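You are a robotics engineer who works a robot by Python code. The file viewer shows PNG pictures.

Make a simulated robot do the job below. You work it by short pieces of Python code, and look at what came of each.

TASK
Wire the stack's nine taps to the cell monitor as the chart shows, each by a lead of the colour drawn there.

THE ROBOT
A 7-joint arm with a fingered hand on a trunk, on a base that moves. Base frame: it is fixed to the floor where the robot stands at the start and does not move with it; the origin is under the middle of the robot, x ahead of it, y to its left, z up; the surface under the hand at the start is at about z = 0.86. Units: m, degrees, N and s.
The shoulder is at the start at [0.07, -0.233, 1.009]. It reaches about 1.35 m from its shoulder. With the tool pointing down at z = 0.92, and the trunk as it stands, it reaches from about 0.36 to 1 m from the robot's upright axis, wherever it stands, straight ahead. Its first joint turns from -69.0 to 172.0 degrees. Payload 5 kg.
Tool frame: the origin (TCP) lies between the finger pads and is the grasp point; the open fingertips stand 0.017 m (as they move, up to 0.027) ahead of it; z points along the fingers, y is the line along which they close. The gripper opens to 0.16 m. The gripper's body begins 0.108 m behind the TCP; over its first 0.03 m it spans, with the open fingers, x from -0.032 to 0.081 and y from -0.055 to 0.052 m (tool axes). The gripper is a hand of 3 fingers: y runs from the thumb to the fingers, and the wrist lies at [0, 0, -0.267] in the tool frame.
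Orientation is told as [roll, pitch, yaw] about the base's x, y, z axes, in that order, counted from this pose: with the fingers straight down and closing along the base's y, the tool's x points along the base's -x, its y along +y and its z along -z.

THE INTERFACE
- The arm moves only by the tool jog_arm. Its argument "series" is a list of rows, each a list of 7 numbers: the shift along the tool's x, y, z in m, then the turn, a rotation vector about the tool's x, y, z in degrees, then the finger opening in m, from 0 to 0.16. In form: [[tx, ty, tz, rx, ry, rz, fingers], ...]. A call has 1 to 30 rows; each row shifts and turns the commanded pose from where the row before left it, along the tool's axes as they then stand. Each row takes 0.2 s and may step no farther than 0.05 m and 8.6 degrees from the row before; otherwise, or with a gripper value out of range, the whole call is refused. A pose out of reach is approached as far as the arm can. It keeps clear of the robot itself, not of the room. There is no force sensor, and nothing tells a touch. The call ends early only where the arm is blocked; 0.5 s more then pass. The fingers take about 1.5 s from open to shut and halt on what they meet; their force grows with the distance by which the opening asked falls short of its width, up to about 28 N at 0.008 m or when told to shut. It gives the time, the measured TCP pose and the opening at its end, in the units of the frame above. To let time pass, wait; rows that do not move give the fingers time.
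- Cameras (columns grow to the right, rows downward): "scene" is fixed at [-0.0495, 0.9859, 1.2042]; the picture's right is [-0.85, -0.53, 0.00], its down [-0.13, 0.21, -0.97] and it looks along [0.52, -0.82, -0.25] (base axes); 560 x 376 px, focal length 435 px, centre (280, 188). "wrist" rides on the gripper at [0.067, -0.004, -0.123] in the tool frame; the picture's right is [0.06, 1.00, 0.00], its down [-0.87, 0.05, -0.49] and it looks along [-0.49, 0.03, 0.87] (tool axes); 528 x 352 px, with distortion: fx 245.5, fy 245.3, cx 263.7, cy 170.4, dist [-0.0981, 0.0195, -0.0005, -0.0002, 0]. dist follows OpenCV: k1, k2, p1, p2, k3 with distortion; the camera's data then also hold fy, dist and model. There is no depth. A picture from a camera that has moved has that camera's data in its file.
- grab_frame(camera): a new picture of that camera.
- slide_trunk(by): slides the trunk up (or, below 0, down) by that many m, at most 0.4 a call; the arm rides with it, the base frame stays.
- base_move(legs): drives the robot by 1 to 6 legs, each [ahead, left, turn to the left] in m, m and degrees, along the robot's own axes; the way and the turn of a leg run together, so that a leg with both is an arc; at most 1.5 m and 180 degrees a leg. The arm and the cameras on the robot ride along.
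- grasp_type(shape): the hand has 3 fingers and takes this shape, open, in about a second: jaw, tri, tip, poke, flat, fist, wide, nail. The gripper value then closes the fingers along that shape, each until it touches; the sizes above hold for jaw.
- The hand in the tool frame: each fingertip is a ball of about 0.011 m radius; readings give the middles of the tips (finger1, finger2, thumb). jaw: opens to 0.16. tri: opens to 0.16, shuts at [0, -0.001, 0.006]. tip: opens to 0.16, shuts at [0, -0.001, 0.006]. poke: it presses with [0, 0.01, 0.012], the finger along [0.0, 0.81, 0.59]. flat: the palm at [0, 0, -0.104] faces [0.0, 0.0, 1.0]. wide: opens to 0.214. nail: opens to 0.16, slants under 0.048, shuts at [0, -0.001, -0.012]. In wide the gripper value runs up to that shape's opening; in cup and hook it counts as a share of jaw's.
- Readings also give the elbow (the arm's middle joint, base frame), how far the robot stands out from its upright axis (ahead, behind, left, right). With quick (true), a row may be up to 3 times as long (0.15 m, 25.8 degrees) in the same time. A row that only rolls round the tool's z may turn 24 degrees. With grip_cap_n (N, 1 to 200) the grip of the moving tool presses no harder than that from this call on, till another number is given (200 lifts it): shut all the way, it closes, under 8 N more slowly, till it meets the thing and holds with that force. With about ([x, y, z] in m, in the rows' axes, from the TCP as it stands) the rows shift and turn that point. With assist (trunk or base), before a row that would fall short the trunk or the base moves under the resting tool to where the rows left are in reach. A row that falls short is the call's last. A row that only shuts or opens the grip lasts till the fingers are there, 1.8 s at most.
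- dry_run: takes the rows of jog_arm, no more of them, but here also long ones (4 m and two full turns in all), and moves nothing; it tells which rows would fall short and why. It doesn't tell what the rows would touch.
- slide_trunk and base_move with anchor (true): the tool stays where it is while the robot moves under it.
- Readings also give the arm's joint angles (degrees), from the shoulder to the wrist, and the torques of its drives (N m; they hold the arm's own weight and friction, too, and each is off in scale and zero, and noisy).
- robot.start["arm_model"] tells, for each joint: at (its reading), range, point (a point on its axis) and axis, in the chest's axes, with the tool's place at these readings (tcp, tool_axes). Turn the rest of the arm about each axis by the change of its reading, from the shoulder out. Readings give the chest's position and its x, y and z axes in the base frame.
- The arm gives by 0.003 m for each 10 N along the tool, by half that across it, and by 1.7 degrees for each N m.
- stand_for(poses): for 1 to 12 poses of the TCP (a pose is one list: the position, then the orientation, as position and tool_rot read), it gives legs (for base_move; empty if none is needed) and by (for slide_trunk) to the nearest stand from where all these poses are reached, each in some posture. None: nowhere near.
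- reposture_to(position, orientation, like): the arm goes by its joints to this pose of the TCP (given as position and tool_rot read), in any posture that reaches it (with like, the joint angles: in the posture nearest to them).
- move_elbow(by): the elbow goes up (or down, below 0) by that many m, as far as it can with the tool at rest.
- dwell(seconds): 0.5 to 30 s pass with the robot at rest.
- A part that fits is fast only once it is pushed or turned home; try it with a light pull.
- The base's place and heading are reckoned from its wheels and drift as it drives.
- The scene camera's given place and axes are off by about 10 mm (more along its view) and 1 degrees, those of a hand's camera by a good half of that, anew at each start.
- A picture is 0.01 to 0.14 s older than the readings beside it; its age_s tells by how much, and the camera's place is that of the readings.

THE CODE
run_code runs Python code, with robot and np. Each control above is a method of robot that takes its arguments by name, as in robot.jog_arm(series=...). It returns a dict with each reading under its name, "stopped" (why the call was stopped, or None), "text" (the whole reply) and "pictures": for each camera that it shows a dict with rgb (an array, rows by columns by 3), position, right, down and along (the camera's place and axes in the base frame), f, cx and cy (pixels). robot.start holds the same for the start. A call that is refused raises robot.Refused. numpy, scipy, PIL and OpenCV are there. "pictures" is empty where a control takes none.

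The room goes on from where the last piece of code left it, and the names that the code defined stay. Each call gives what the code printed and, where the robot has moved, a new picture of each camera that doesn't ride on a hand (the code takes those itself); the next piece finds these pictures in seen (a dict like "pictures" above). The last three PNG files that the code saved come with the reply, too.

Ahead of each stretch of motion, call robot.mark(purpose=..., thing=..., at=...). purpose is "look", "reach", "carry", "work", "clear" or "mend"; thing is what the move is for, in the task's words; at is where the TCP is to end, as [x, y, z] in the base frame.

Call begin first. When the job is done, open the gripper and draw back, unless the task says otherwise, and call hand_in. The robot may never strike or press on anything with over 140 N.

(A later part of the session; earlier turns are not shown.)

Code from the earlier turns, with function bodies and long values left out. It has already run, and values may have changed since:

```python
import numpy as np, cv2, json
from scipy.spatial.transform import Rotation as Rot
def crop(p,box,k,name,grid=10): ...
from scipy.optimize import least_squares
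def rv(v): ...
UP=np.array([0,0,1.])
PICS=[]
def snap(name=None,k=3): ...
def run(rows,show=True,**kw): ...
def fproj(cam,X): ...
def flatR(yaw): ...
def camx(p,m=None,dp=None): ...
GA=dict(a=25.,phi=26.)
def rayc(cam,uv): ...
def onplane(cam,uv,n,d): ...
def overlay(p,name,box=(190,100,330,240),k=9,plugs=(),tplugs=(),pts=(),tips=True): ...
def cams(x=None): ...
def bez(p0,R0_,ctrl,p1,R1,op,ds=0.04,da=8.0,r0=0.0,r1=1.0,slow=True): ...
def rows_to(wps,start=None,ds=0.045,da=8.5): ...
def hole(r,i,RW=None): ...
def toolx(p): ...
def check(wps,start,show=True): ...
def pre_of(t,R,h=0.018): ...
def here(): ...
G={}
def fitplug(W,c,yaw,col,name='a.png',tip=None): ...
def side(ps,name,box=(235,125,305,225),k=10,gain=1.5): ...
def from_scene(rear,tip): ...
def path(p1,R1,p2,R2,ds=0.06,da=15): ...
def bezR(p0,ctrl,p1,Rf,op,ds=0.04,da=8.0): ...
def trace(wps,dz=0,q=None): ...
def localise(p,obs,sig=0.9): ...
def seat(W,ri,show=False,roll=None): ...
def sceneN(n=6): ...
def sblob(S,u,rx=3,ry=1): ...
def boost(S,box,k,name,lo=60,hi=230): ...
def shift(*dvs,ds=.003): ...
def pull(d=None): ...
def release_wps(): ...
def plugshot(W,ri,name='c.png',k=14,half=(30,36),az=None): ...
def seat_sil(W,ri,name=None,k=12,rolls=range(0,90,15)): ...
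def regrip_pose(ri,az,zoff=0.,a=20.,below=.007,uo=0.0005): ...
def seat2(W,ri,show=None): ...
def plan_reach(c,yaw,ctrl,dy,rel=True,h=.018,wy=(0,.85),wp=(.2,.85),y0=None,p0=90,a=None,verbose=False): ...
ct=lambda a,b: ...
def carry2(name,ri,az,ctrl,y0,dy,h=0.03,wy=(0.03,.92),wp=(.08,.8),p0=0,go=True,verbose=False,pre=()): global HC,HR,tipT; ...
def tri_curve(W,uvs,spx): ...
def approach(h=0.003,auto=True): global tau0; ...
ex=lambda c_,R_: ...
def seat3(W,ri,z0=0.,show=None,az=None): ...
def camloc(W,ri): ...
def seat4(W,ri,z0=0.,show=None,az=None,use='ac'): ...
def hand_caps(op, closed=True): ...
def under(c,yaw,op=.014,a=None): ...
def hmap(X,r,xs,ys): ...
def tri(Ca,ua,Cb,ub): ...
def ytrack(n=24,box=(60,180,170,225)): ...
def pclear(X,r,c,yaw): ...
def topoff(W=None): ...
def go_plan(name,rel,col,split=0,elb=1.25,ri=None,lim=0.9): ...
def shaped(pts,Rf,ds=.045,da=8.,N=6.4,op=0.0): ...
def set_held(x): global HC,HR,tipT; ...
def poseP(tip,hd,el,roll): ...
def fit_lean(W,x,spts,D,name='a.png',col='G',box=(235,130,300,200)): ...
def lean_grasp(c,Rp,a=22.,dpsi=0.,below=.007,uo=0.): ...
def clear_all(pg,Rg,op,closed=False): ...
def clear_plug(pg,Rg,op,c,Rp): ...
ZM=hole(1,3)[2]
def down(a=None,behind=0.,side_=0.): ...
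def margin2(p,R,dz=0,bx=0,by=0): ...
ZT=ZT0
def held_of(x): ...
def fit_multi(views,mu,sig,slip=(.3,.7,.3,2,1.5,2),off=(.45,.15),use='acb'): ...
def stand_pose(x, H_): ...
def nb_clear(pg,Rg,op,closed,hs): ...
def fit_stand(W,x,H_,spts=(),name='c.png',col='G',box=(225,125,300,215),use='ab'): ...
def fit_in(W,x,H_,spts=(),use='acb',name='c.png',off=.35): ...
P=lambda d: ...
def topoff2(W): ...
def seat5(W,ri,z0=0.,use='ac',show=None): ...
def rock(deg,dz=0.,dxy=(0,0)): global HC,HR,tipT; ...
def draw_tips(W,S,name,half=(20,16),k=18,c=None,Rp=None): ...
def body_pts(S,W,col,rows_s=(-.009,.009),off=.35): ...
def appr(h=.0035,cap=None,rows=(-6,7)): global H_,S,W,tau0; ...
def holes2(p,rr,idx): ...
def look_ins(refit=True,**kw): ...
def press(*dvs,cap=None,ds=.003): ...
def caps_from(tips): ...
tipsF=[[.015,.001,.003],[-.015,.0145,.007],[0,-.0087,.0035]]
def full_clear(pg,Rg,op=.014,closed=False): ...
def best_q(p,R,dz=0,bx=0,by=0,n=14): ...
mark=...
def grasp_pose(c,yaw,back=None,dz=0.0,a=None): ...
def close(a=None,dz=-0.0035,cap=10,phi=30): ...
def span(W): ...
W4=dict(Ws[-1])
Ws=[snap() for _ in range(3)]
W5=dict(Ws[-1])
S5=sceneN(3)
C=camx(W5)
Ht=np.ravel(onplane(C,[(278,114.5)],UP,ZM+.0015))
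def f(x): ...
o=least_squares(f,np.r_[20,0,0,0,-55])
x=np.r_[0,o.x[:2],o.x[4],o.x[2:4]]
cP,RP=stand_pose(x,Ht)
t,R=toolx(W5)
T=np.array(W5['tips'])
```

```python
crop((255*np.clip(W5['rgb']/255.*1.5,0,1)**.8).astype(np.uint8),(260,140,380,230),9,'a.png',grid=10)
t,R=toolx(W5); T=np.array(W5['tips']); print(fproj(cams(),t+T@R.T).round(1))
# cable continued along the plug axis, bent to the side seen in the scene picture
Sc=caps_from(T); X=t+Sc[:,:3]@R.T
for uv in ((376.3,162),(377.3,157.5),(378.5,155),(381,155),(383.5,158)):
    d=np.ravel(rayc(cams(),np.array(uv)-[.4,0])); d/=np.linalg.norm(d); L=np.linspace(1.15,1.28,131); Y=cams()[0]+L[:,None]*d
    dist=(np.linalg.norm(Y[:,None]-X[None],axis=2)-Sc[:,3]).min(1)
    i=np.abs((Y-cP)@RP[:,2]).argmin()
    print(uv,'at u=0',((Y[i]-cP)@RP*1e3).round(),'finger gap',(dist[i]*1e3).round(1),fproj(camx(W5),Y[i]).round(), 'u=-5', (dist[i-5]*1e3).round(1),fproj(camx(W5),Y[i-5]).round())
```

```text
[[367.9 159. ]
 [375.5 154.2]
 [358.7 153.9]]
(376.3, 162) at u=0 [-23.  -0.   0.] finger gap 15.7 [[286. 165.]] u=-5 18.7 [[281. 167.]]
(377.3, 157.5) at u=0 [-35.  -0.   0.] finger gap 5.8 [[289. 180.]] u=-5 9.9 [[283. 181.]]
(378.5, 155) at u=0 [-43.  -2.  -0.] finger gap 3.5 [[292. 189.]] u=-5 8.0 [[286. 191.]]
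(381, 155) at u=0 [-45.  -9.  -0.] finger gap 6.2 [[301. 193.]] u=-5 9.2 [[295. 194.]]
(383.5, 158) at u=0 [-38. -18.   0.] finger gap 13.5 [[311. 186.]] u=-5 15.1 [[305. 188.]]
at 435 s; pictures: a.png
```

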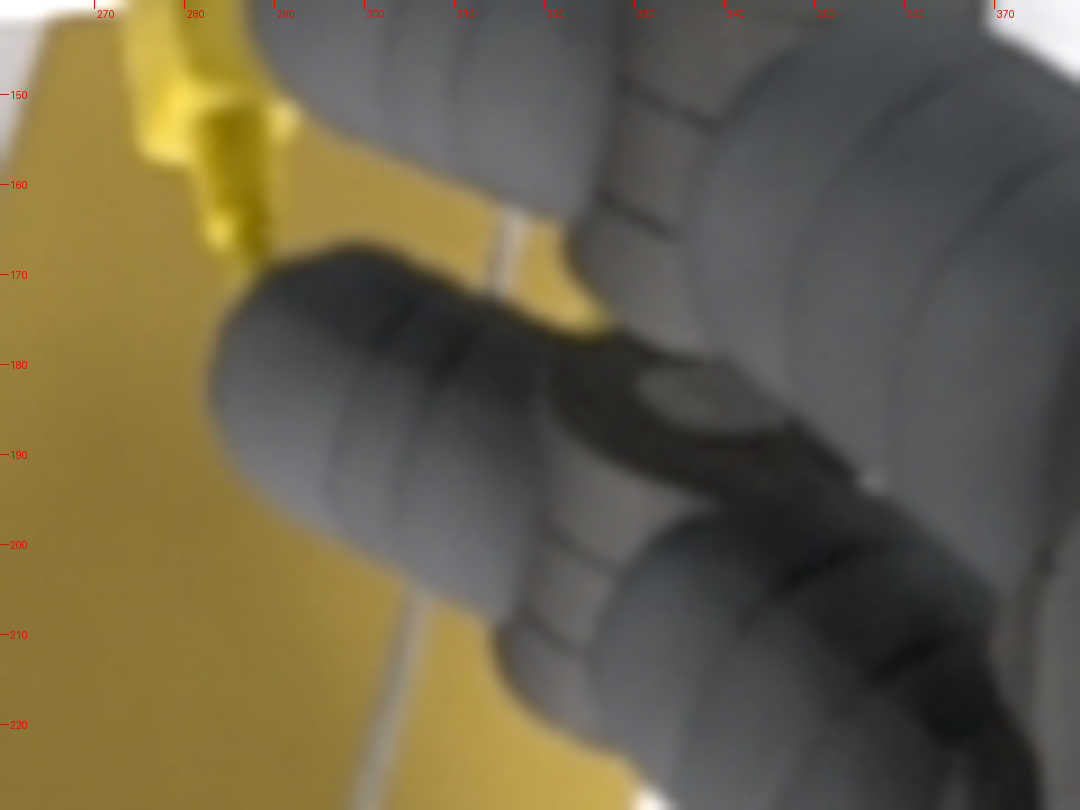

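```python
spx=[(381,155),(383.5,158),(386,162),(388,166),(389.5,171),(390.5,178),(391.5,188)]
o_=tri_curve(W5,[(325,176.5),(327,175.5)],spx); print(((np.array(o_)-cP)@RP*1e3).round())
crop((255*np.clip(W5['rgb']/255.*1.3,0,1)**.8).astype(np.uint8),(260,60,480,240),5,'a.png',grid=20)
crop(S5,(340,140,420,250),9,'b.png')
```

```text
(325, 176.5) [-0.262  0.205  0.951] 0.0
(327, 175.5) [-0.262  0.207  0.951] 0.1
[[-30. -31.   4.]
 [-30. -31.   6.]]
at 435 s; pictures: a.png, b.png
```

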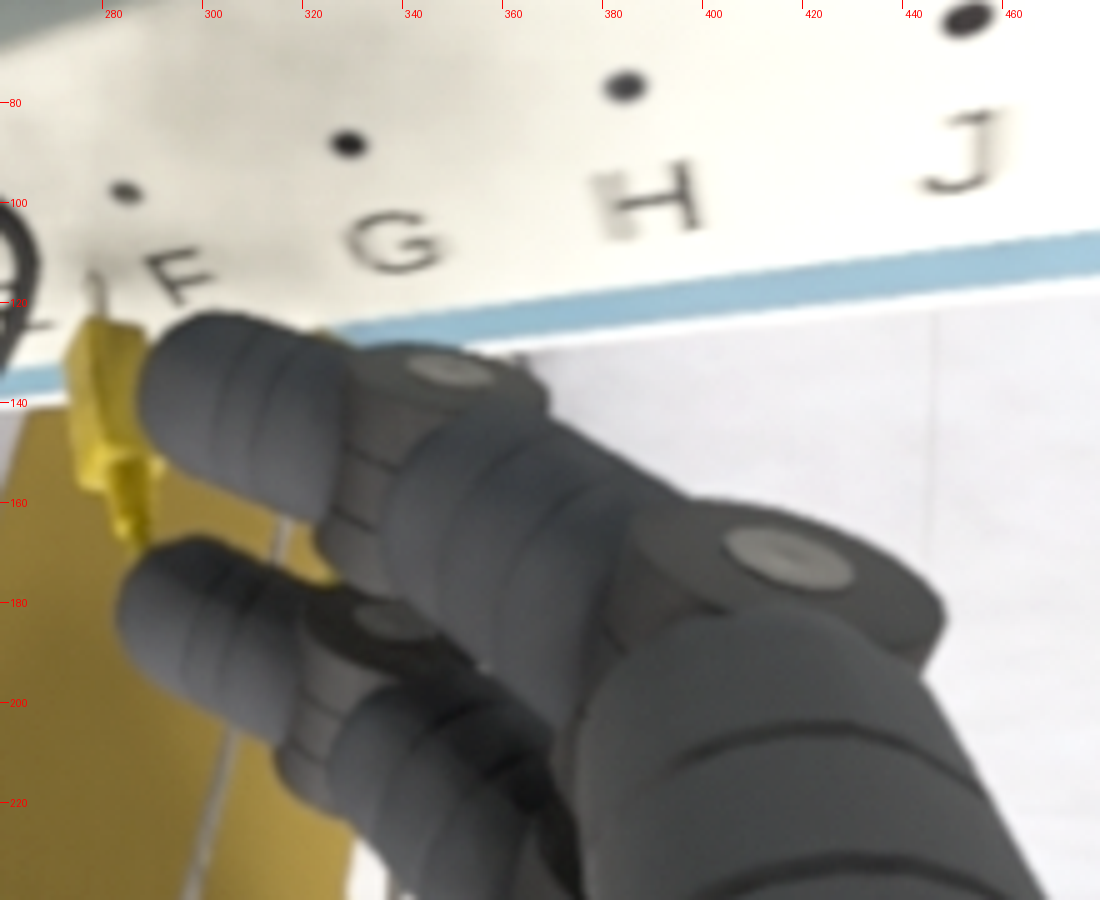

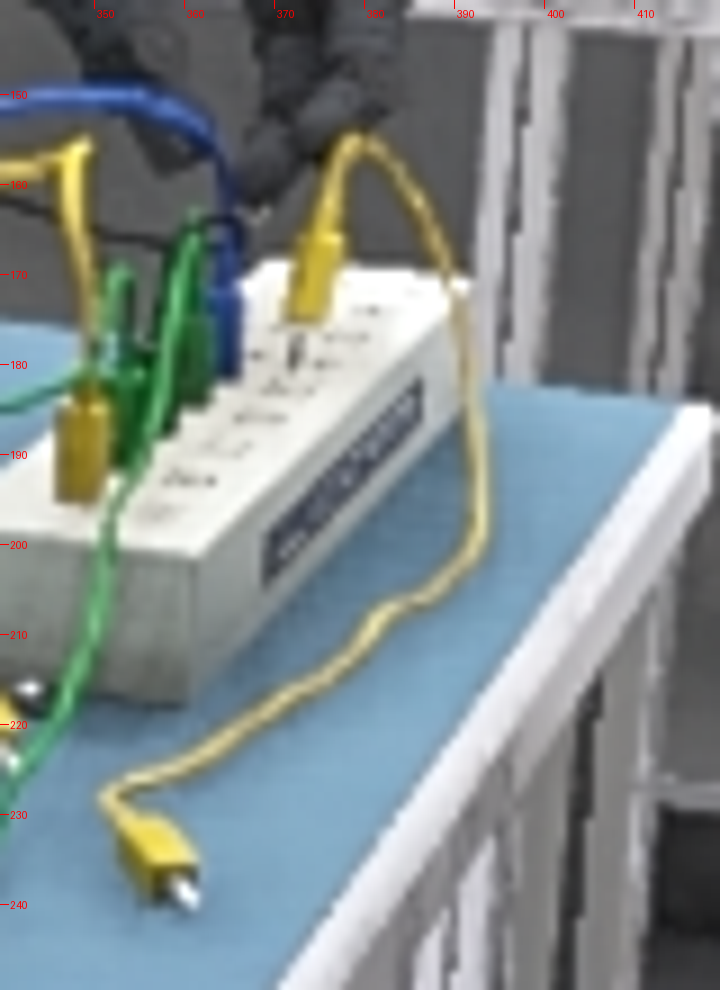

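```python
o_=tri_curve(W5,[(323.5,126)],spx); q_=((np.array(o_)-cP)@RP*1e3); print(q_.round())
cab=np.array([(-23,0,0),(-35,0,0),(-43,-3,0),(-45,-10,1),(-40,-20,3),(-30,-31,5),(-8,-45,4),q_[0]],float)/1e3
cab=np.concatenate([np.linspace(cab[i],cab[i+1],6) for i in range(len(cab)-1)]); cabW=cP+cab@RP.T
def tips_of(op): return [[.015,op/2+.0103,.006],[-.015,op/2+.011,.006],[0,-op/2-.012,.005]]
def gaps(p,R,T,cP=None,RP=None,cabW=None):
    Sc=caps_from(T); X=p+Sc[:,:3]@R.T; L=np.abs((X-cP)@RP)-(np.array([.0135,.0057,.0057])-.0013); db=np.linalg.norm(np.maximum(L,0),axis=1)-.0013-Sc[:,3]
    dc=np.linalg.norm(X[:,None]-cabW[None],axis=2).min(1)-Sc[:,3]-.0017
    return [round(float(db[Sc[:,4]==n].min())*1e3,1) for n in range(3)],[round(float(dc[Sc[:,4]==n].min())*1e3,1) for n in range(3)]
print('now',gaps(t,R,T,cP,RP,cabW))
for dpsi in (-30,-15,0,15,30):
  for a in (20,28):
    pg,Rg=lean_grasp(cP,RP,a=a,dpsi=dpsi,below=.007,uo=0.)
    print(dpsi,a,gaps(pg,Rg,tips_of(.018),cP,RP,cabW),nb_clear(pg,Rg,.018,False,[(1,4)]),((pg+np.array(tipsF)@Rg.T-cP)@RP*1e3).round(1).tolist())
print(tipsF)
```

```text
(323.5, 126) [-0.285  0.184  0.884] 1.0
[[ 39. -56.  -8.]]
now ([26.9, 22.4, 37.8], [27.2, 1.9, 37.7])
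-30 20 ([10.2, 2.8, 4.4], [26.8, 15.1, 13.2]) {(1, 4): [8.1, 4.2, 2.1], 'body': 9.0} [[-1.7, 19.7, 10.6], [-4.2, -13.3, 8.2], [-7.3, 11.5, -4.2]]
-30 28 ([8.5, 2.7, 4.4], [28.3, 15.8, 13.0]) {(1, 4): [8.6, 4.5, 2.0], 'body': 5.6} [[0.9, 19.3, 9.9], [-4.1, -13.4, 8.0], [-7.0, 11.5, -4.1]]
-15 20 ([11.2, 3.3, 4.8], [26.8, 8.3, 13.2]) {(1, 4): [7.0, 2.6, 2.6], 'body': 6.7} [[-1.7, 16.3, 15.4], [-4.2, -14.9, 4.5], [-7.3, 12.2, -1.1]]
-15 28 ([9.5, 3.3, 4.8], [28.3, 9.3, 13.0]) {(1, 4): [7.6, 3.1, 3.4], 'body': 2.5} [[0.9, 16.1, 14.5], [-4.1, -15.0, 4.2], [-7.0, 12.2, -1.0]]
0 20 ([11.1, 4.3, 5.8], [26.8, -0.0, 13.2]) {(1, 4): [7.3, 4.1, 5.0], 'body': 4.7} [[-1.7, 11.7, 19.1], [-4.2, -15.6, 0.5], [-7.3, 12.0, 2.1]]
0 28 ([9.4, 4.3, 5.8], [28.3, 1.4, 13.0]) {(1, 4): [8.0, 4.6, 5.5], 'body': 0.2} [[0.9, 11.7, 18.2], [-4.1, -15.6, 0.2], [-7.0, 12.0, 2.2]]
15 20 ([10.2, 4.5, 6.2], [20.2, -9.3, 13.2]) {(1, 4): [9.3, 7.9, 9.4], 'body': 3.3} [[-1.7, 6.4, 21.4], [-4.2, -15.2, -3.6], [-7.3, 11.1, 5.1]]
15 28 ([8.4, 4.4, 6.1], [21.5, -7.4, 13.0]) {(1, 4): [10.0, 8.5, 9.9], 'body': -0.9} [[0.9, 6.6, 20.6], [-4.1, -15.1, -3.9], [-7.0, 11.0, 5.2]]
30 20 ([9.6, 3.6, 5.3], [9.6, -7.3, 13.2]) {(1, 4): [12.7, 13.1, 14.9], 'body': 2.5} [[-1.7, 0.6, 22.4], [-4.2, -13.8, -7.4], [-7.3, 9.4, 7.8]]
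30 28 ([7.9, 3.5, 5.2], [10.6, -8.4, 13.0]) {(1, 4): [13.4, 13.7, 15.4], 'body': -0.8} [[0.9, 1.1, 21.6], [-4.1, -13.6, -7.7], [-7.0, 9.3, 7.9]]
[[0.015, 0.001, 0.003], [-0.015, 0.0145, 0.007], [0, -0.0087, 0.0035]]
at 435 s; pictures: none, as the robot has not moved
```

```python
t,R=here()
pg,Rg=lean_grasp(cP,RP,a=22,dpsi=-15,below=.006,uo=-.002); uu=(RP@rv([np.radians(-15),0,0]))[:,2]
pp=pg+uu*.012-RP[:,0]*.004
wps=bez(t,R,[t+uu*.008+RP[:,0]*.006-RP[:,1]*.006,pp+uu*.006-RP[:,0]*.012],pp,Rg,.02,ds=.02,da=7,r1=.9)
for w in wps+[(pg,Rg,.02)]: print(gaps(w[0],w[1],tips_of(.02),cP,RP,cabW),nb_clear(w[0],w[1],.02,False,[(1,4)]))
rows=rows_to(wps,start=(t,R)); print(robot.dry_run(series=rows)['text'].split('\n')[0])
```

```text
([28.1, 20.0, 34.0], [29.9, 4.1, 34.3]) {(1, 4): [38.0, 33.0, 24.3], 'body': 35.0}
([28.5, 15.9, 28.1], [32.0, 7.9, 29.3]) {(1, 4): [33.7, 29.2, 22.3], 'body': 28.5}
([27.4, 12.1, 21.4], [32.2, 10.9, 23.4]) {(1, 4): [28.7, 24.3, 19.1], 'body': 22.6}
([25.8, 9.5, 15.0], [32.0, 12.9, 17.7]) {(1, 4): [23.4, 19.1, 15.4], 'body': 17.3}
([23.6, 8.4, 9.7], [32.0, 14.4, 13.4]) {(1, 4): [18.2, 14.0, 11.8], 'body': 12.4}
([21.2, 7.5, 7.2], [32.3, 14.9, 13.0]) {(1, 4): [13.1, 9.2, 8.7], 'body': 8.2}
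([9.6, 4.2, 6.0], [25.7, 6.7, 14.1]) {(1, 4): [8.4, 3.0, 1.6], 'body': 6.6}
every row is in reach
at 435 s; pictures: scene
```

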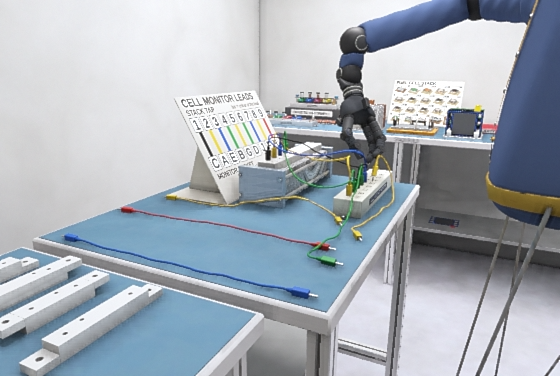

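```python
mark('mend','yellow plug standing beside socket F',pg)
r=run(rows,False)
W6=snap(); localise(W6,holes2(W6,1,range(9))); print(np.ravel(W6['tips']))
overlay(W6,'a.png',box=np.array((215,95,325,215)),k=9,plugs=[(cP,RP)],tips=False)
S6=sceneN(3); side([S5,S6],'b.png',box=(355,145,395,190),k=18,gain=1.0)
```

```text
holes [(1, 8)] dp [-0.07  1.18 -0.24  0.01  0.    0.  ] res 0.1
[ 0.0146  0.0209  0.0071 -0.015   0.0199  0.0067 -0.0003 -0.0222  0.0057]
at 437 s; pictures: scene, a.png, b.png
```

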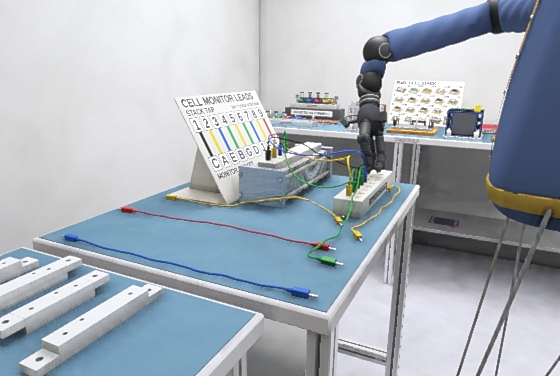

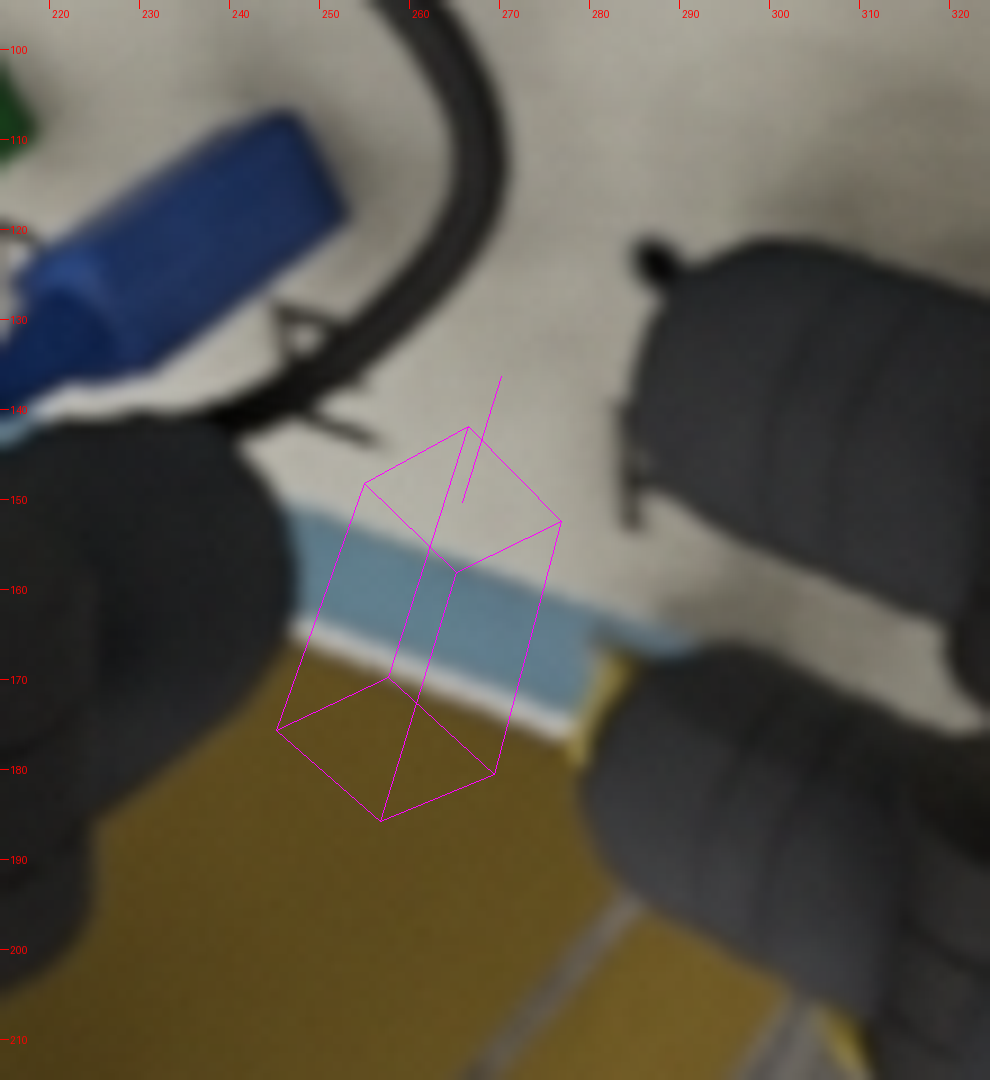

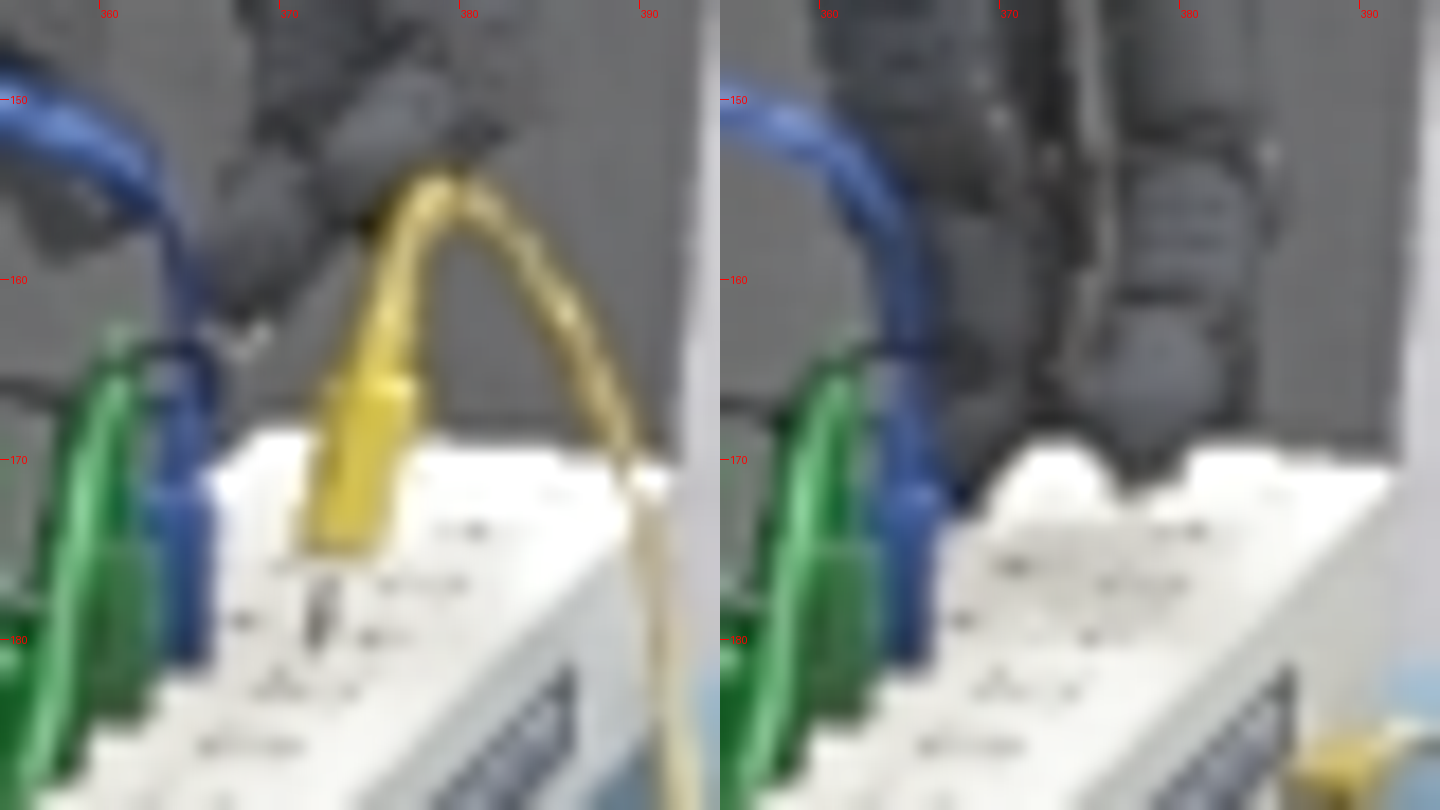

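```python
S7=sceneN(4); crop(S7,(340,160,420,250),12,'b.png'); W7=snap('a.png',2); crop(S7,(378,176,410,206),30,'c.png',grid=5)
```

```text
at 437 s; pictures: b.png, a.png, c.png
```

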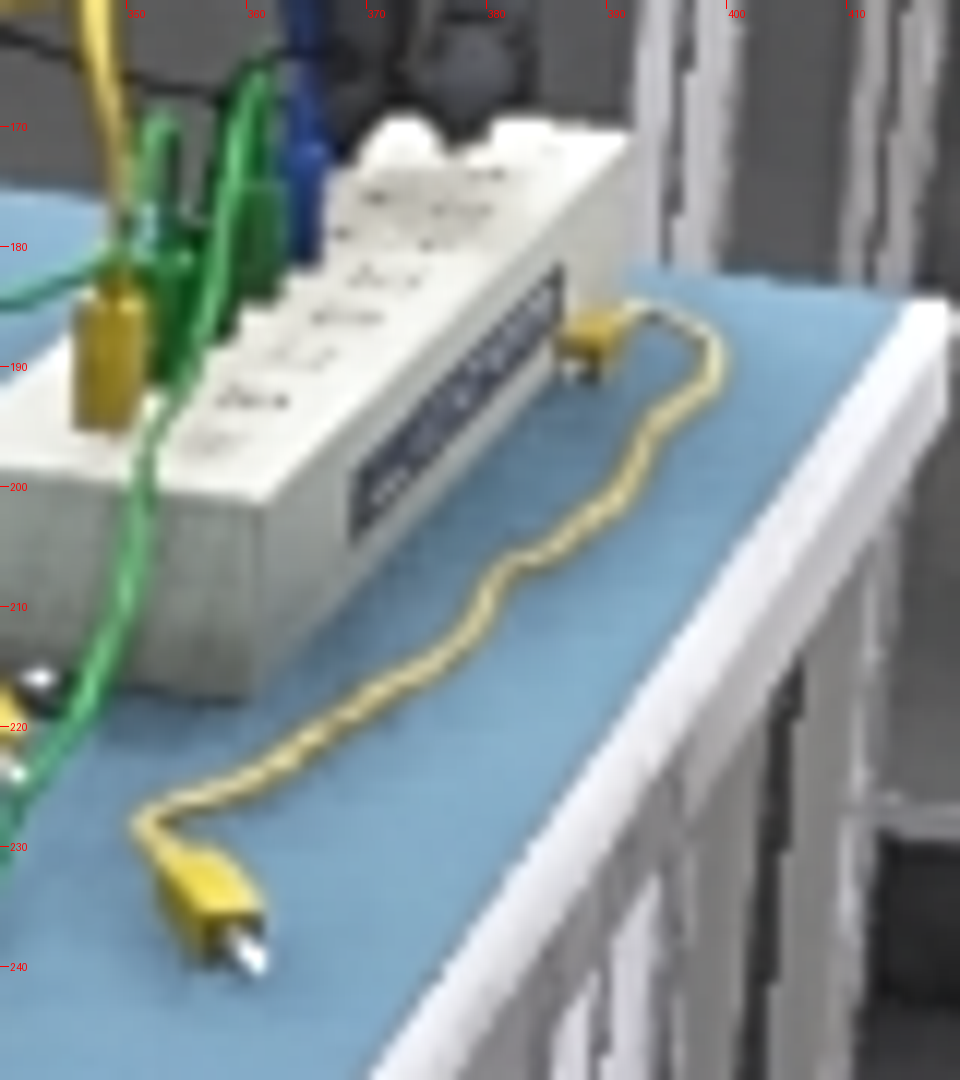

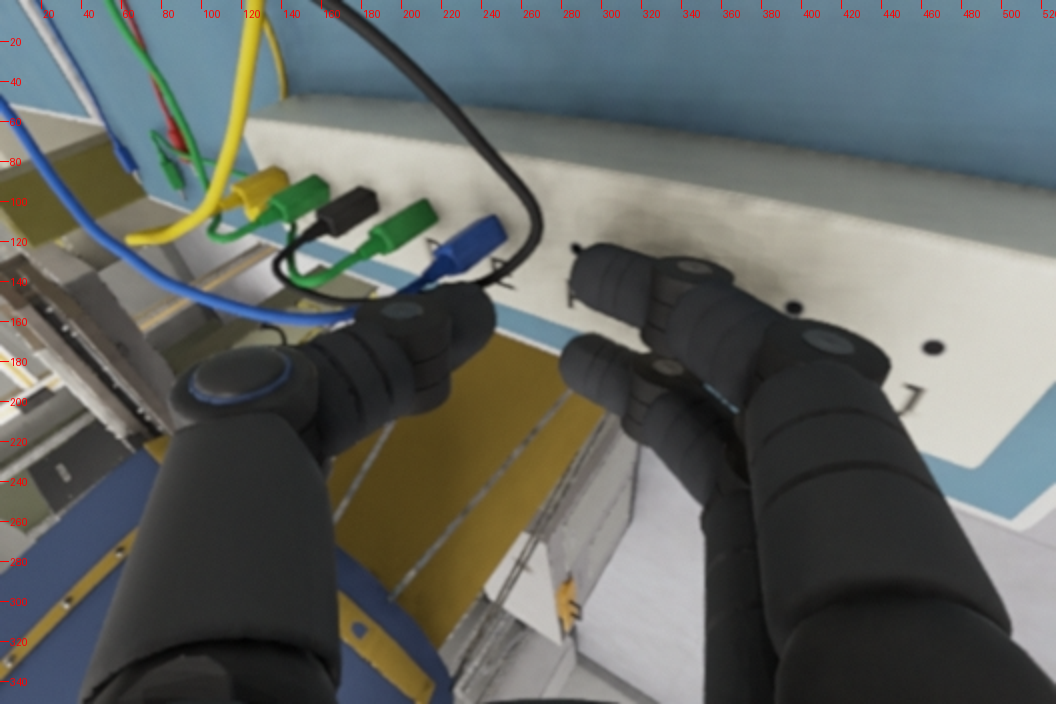

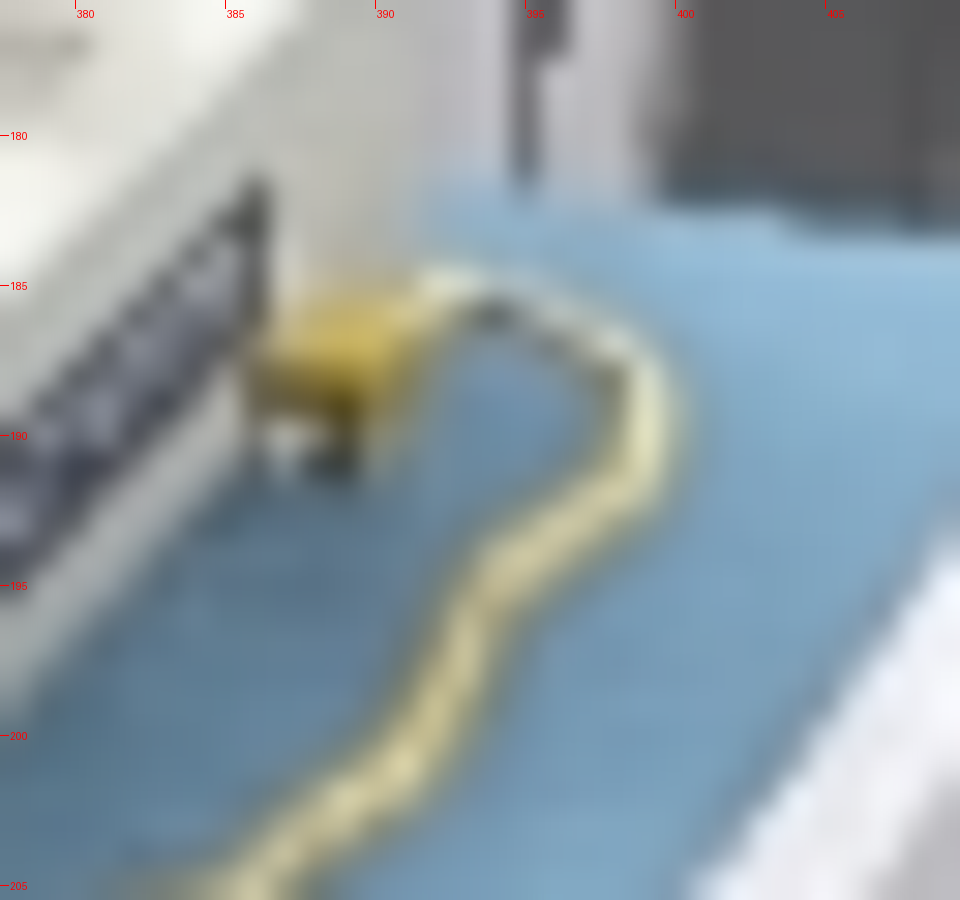

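```python
crop(S7,(345,222,370,246),36,'a.png',grid=5)
cB,yB=from_scene((353.3,231.5),(360.9,239.3)); print(cB,yB)
print('A',onplane(cams(),[(387.7,189.5),(390,186.5)],UP,ZT+.0057))
print('table far corner, edge',onplane(cams(),[(415,184.5),(392,182.3),(370,249)],UP,ZT))
for yw in (90,100,110,120,130,140,150,160,170):
    print(yw,[ (a,full_clear(*grasp_pose(cB,yw,a=a))) for a in (32,42)])
```

```text
len 0.0439
[0.262  0.1892 0.8663] 133.4899183304364
A [[ 0.3205 -0.1821  0.8663]
 [ 0.3257 -0.2174  0.8663]]
table far corner, edge [[ 0.2763 -0.3032  0.8606]
 [ 0.3432 -0.2892  0.8606]
 [ 0.2124  0.2345  0.8606]]
90 [(32, {'stack': 165, 'mon': 19, 'chart': 296, 'plugs': 27}), (42, {'stack': 167, 'mon': 37, 'chart': 296, 'plugs': 36})]
100 [(32, {'stack': 156, 'mon': 14, 'chart': 291, 'plugs': 9}), (42, {'stack': 161, 'mon': 28, 'chart': 293, 'plugs': 24})]
110 [(32, {'stack': 117, 'mon': 0, 'chart': 281, 'plugs': -3}), (42, {'stack': 139, 'mon': 18, 'chart': 291, 'plugs': 16})]
120 [(32, {'stack': 81, 'mon': -5, 'chart': 246, 'plugs': -18}), (42, {'stack': 110, 'mon': 14, 'chart': 273, 'plugs': 8})]
130 [(32, {'stack': 49, 'mon': -5, 'chart': 213, 'plugs': -12}), (42, {'stack': 85, 'mon': 9, 'chart': 244, 'plugs': 9})]
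140 [(32, {'stack': 24, 'mon': -3, 'chart': 184, 'plugs': -2}), (42, {'stack': 66, 'mon': 10, 'chart': 218, 'plugs': 11})]
150 [(32, {'stack': 8, 'mon': 3, 'chart': 158, 'plugs': 15}), (42, {'stack': 52, 'mon': 15, 'chart': 196, 'plugs': 23})]
160 [(32, {'stack': 2, 'mon': 15, 'chart': 138, 'plugs': 17}), (42, {'stack': 45, 'mon': 23, 'chart': 178, 'plugs': 39})]
170 [(32, {'stack': 7, 'mon': 30, 'chart': 124, 'plugs': 26}), (42, {'stack': 47, 'mon': 31, 'chart': 166, 'plugs': 53})]
at 437 s; pictures: a.png
```

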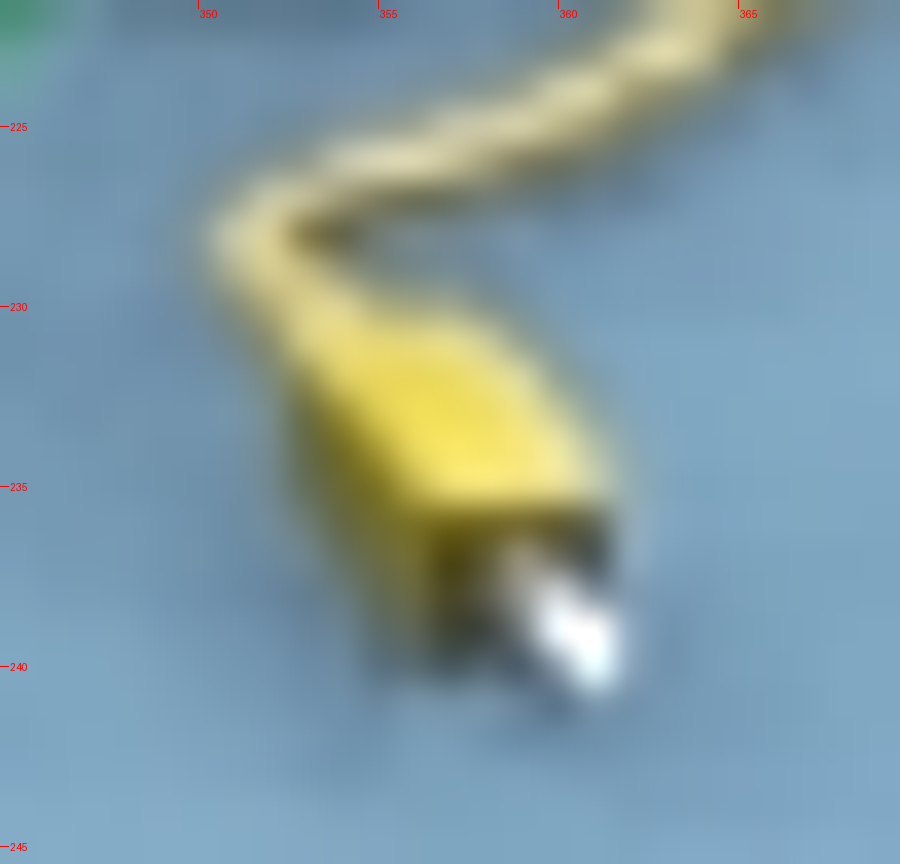

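```python
def rollF(R0_,R1,sg,wr=(0,1),ws=(0,1)):
    """orientation path: a roll about the tool's z in the sense sg, plus the small swing of that axis"""
    z0,z1=R0_[:,2],R1[:,2]; ax=np.cross(z0,z1); n=np.linalg.norm(ax); sw=ax/max(n,1e-9)*np.arctan2(n,z0@z1)
    D=(rv(sw)@R0_).T@R1; th=np.arctan2(D[1,0],D[0,0]); th=th if sg==0 else (th%(2*np.pi) if sg>0 else -((-th)%(2*np.pi)))
    f=lambda w,r:float(np.clip((w-r[0])/(r[1]-r[0]),0,1))
    return lambda w:rv(sw*f(w,ws))@R0_@rv([0,0,th*f(w,wr)])
def plug_gap(wps,start):
    m=(9,None); p,R=start
    for k,wp in enumerate(wps):
        for pp,RR in path(p,R,np.array(wp[0],float),wp[1],.02,6):
            g=full_clear(pp,RR,max(wp[2],.004))['plugs']/1e3
            if g<m[0]: m=(g,k)
        p,R=np.array(wp[0],float),wp[1]
    return m
cB,yB=from_scene((355,233.2),(361,239.7)); print(cB,yB)
GA.update(a=42,phi=32); G['dyaw']=0; G['back']=.008
st=here(); pg,Rg=grasp_pose(cB,yB); pp=pre_of(pg,Rg,.02); print(full_clear(pg,Rg),best_q(pg,Rg,n=5))
for sg in (1,-1):
    wps=bezR(st[0],[st[0]+[.0,-.025,.13],st[0]+[0,.1,.22],pp+[.0,-.03,.2]],pp,rollF(st[1],Rg,sg,wr=(.08,.9),ws=(.05,.9)),.014,da=8.3)
    print(sg,len(wps),plug_gap(wps,st)); check(wps,st)
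    rows=rows_to(wps,start=st,ds=.0499,da=8.59); print(len(rows),robot.dry_run(series=rows[:30])['text'].split('\n')[0])
```

```text
len 0.036
[0.2579 0.1936 0.8663] 132.4217558667768
{'stack': 83, 'mon': 13, 'chart': 240, 'plugs': 14} (19, [70, 42, -92, 125, -56, 17, 97])
1 28 (0.015, 27)
{'stack': (0.092, 'cam'), 'mon': (0.021, 'thP'), 'chart': (0.242, 'cam'), 'table': (0.035, 'thP')} ik 0.0 [ 74.  43. -94. 126. -55.  19.  98.]
28 every row is in reach
-1 23 (0.015, 22)
{'stack': (0.092, 'cam'), 'mon': (0.021, 'thP'), 'chart': (0.242, 'cam'), 'table': (0.035, 'thP')} ik 0.3593 [ 122.    6. -147.  129.   19.   27. -172.]
23 would fall short: row 11, 12, 13, 14, 15, 16, 17, 18, 19, 20, 21, 22 (row 11: joint 3, 7 at its end (1 is at the shoulder); short by 0.006 m and 3.0 degrees; another posture of the arm reaches the last pose; with assist the robot looks for a place from which the rows are in reach)
at 437 s; pictures: scene
```

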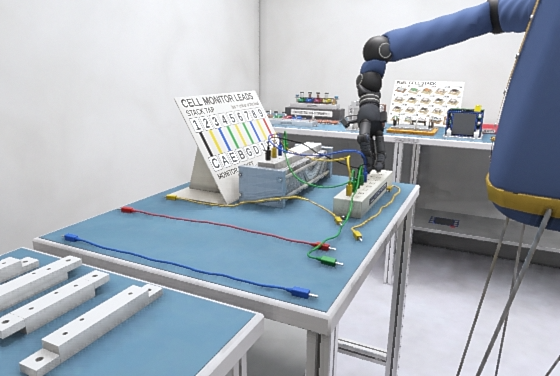

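```python
wps=bezR(st[0],[st[0]+[.0,-.025,.13],st[0]+[0,.1,.22],pp+[.0,-.03,.2]],pp,rollF(st[1],Rg,1,wr=(.08,.9),ws=(.05,.9)),.014,da=8.3)
rows=rows_to(wps,start=st,ds=.0499,da=8.59)
mark('mend','yellow lead, its free plug on the strip',pg)
r=run(rows)
W=snap('b.png',2); G['col']='Y'; fitplug(W,cB,yB,'Y','a.png')
```

```text
t 443.7 stop None p [0.2593, 0.1781, 0.8969] rot [30.7, 39.3, -4.3] op 0.0139 q [85.0, 41.7, -108.6, 127.1, -43.1, 20.7, 100.3]
plug [0.2598 0.1919 0.8663] 129.6 56 rms 0.58 tip [276.5885 137.7155]
at 444 s; pictures: scene, b.png, a.png
```

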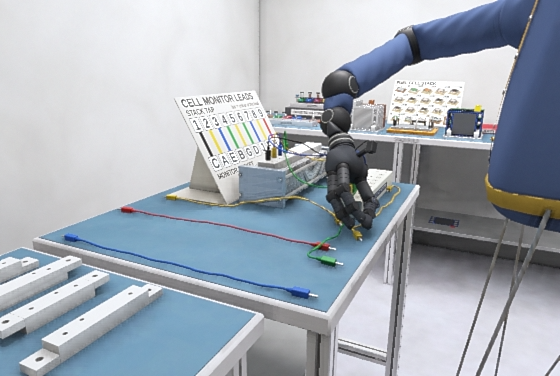

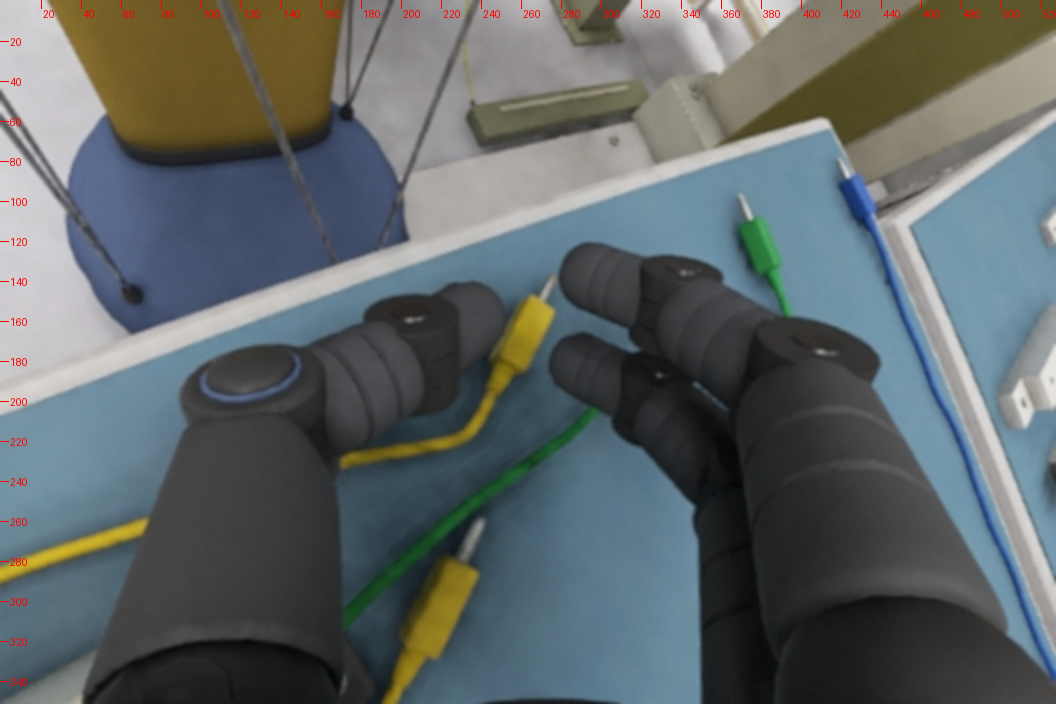

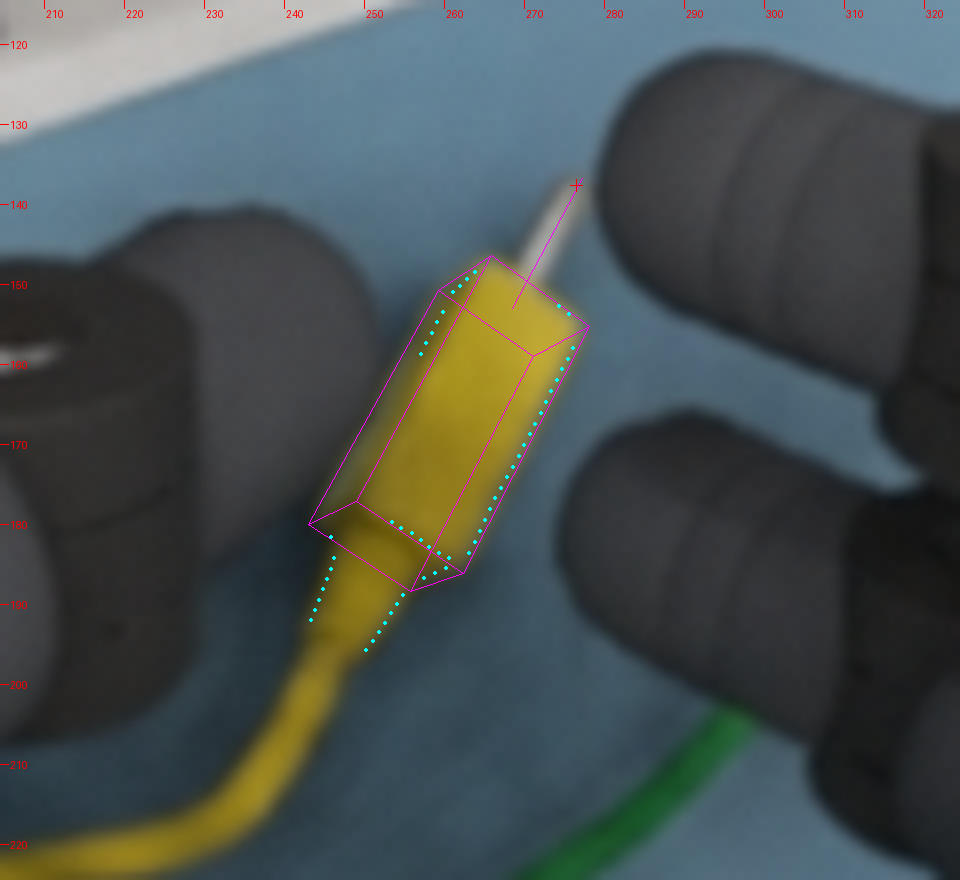

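```python
gp=onplane(camx(W),[(297,204),(280,217),(265,228)],UP,ZT+.002); pg,Rg=grasp_pose(G['c'],G['yaw'])
print(((gp-G['c'])@flatR(G['yaw'])*1e3).round(),((pg+np.array(W['tips'])@Rg.T-G['c'])@flatR(G['yaw'])*1e3).round())
mark('reach','yellow lead',pg)
down()
```

```text
[[ -6. -41.  -4.]
 [-23. -32.  -4.]
 [-35. -25.  -4.]] [[ 12.  -3.  23.]
 [ -5. -18.   4.]
 [-10.  21.  -1.]]
plug [0.2596 0.1906 0.8663] 129.7 61 rms 0.44 tip None
err (p,s,u) [-0.1  0.6 -0.6] F 2.9
at 445 s; pictures: scene, a.png
```

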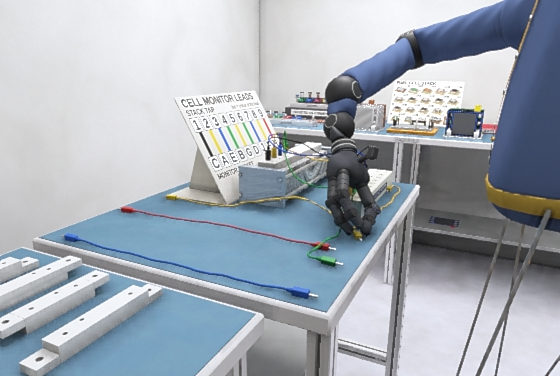

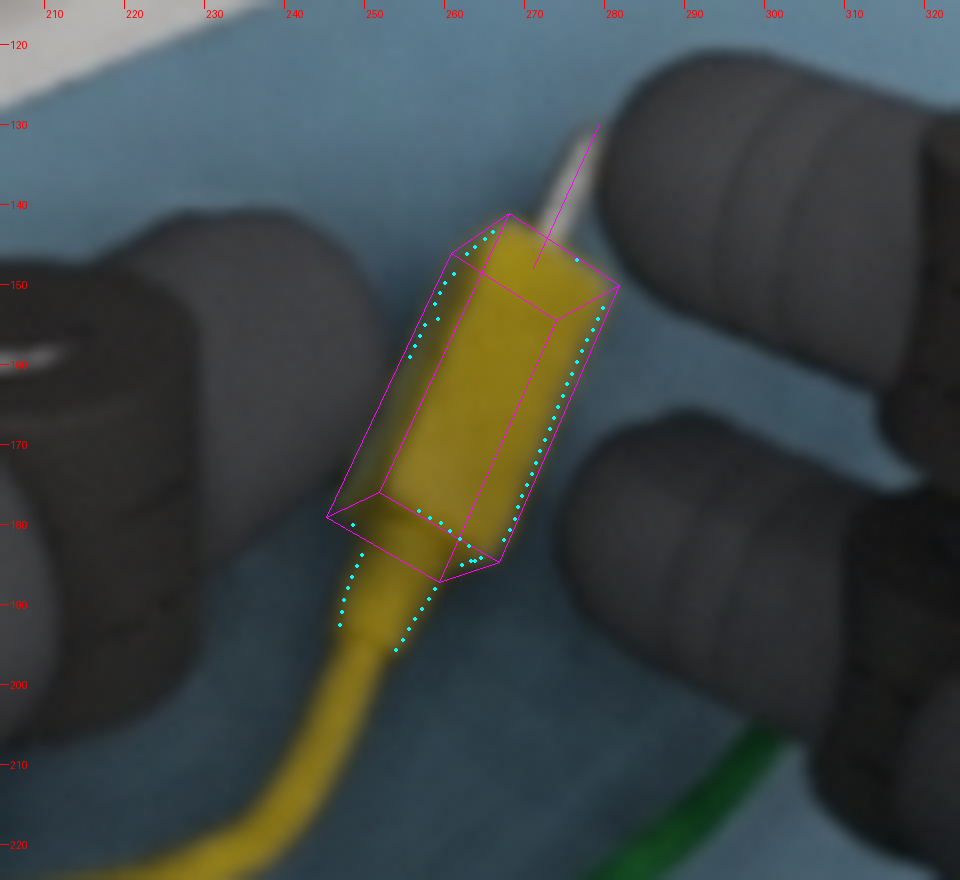

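```python
close(phi=32)
W=G['Wc']; print(span(W)); side([G['W'],W],'c.png',box=(240,125,295,205),k=10,gain=1.8)
```

```text
closed 0.01 [ 0.016   0.0077  0.0045 -0.0144  0.0155  0.0061 -0.0006 -0.0116  0.0025] gap 30.6 F 29.5 h f1 f2 th [29.7 12.7 12.8] unmoved plug (p,s,u) [  7.5  -5.2 -13.9]
tips from the plug [[7.6, 7.4, 24.0], [-5.6, -15.5, 7.0], [-10.1, 14.7, 7.1]]
([265.69, 272.79], 7.1)
at 446 s; pictures: scene, c.png
```

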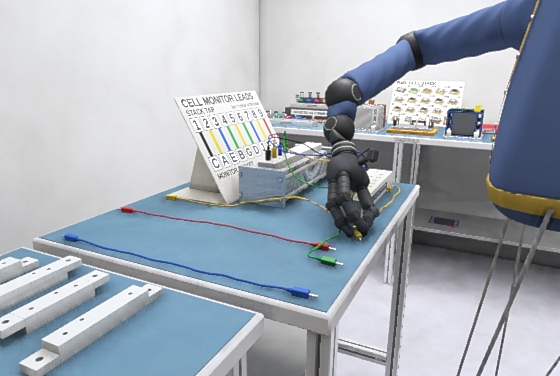

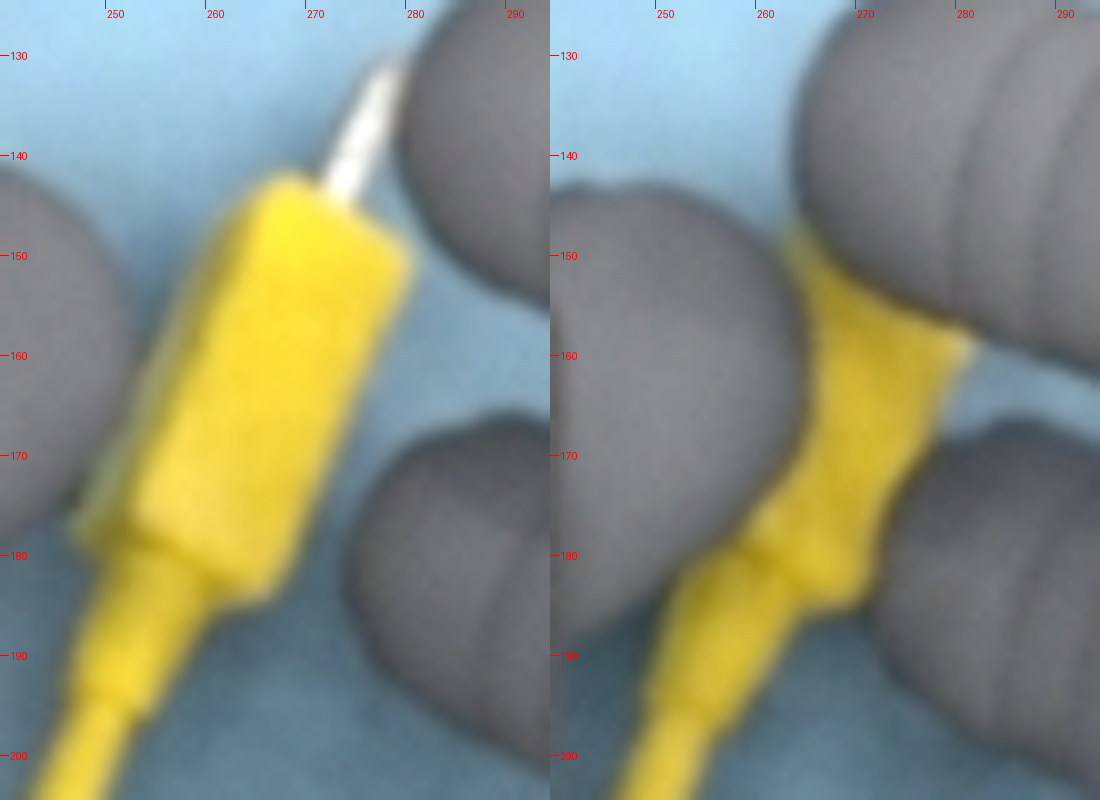

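```python
t,R=here()
mark('carry','yellow lead',t+[0.0,0.005,.06])
r=run(rows_to([(t+[0,0,.007],R,0.0,.007),(t+[0,0,.02],R,0.0,.013),(t+[0.0,0.005,.06],R,0.0,.02)],start=(t,R)),grip_cap_n=4)
W1=snap('a.png',2); print(span(W1),np.ravel(r['fingertips']))
side([G['Wc'],W1],'c.png',box=(240,125,295,205),k=10,gain=1.8)
S=sceneN(3); crop(S,(330,180,400,250),12,'b.png')
```

```text
t 447.6 stop None p [0.263, 0.1886, 0.9343] rot [30.6, 39.1, -7.2] op 0.0001 q [86.6, 42.4, -106.2, 129.8, -42.5, 19.6, 106.2]
([270.12, 272.93], 2.81) [ 0.0148  0.0072  0.0061 -0.0147  0.0062  0.0052  0.0004 -0.0067  0.0042]
at 448 s; pictures: scene, a.png, c.png, b.png
```

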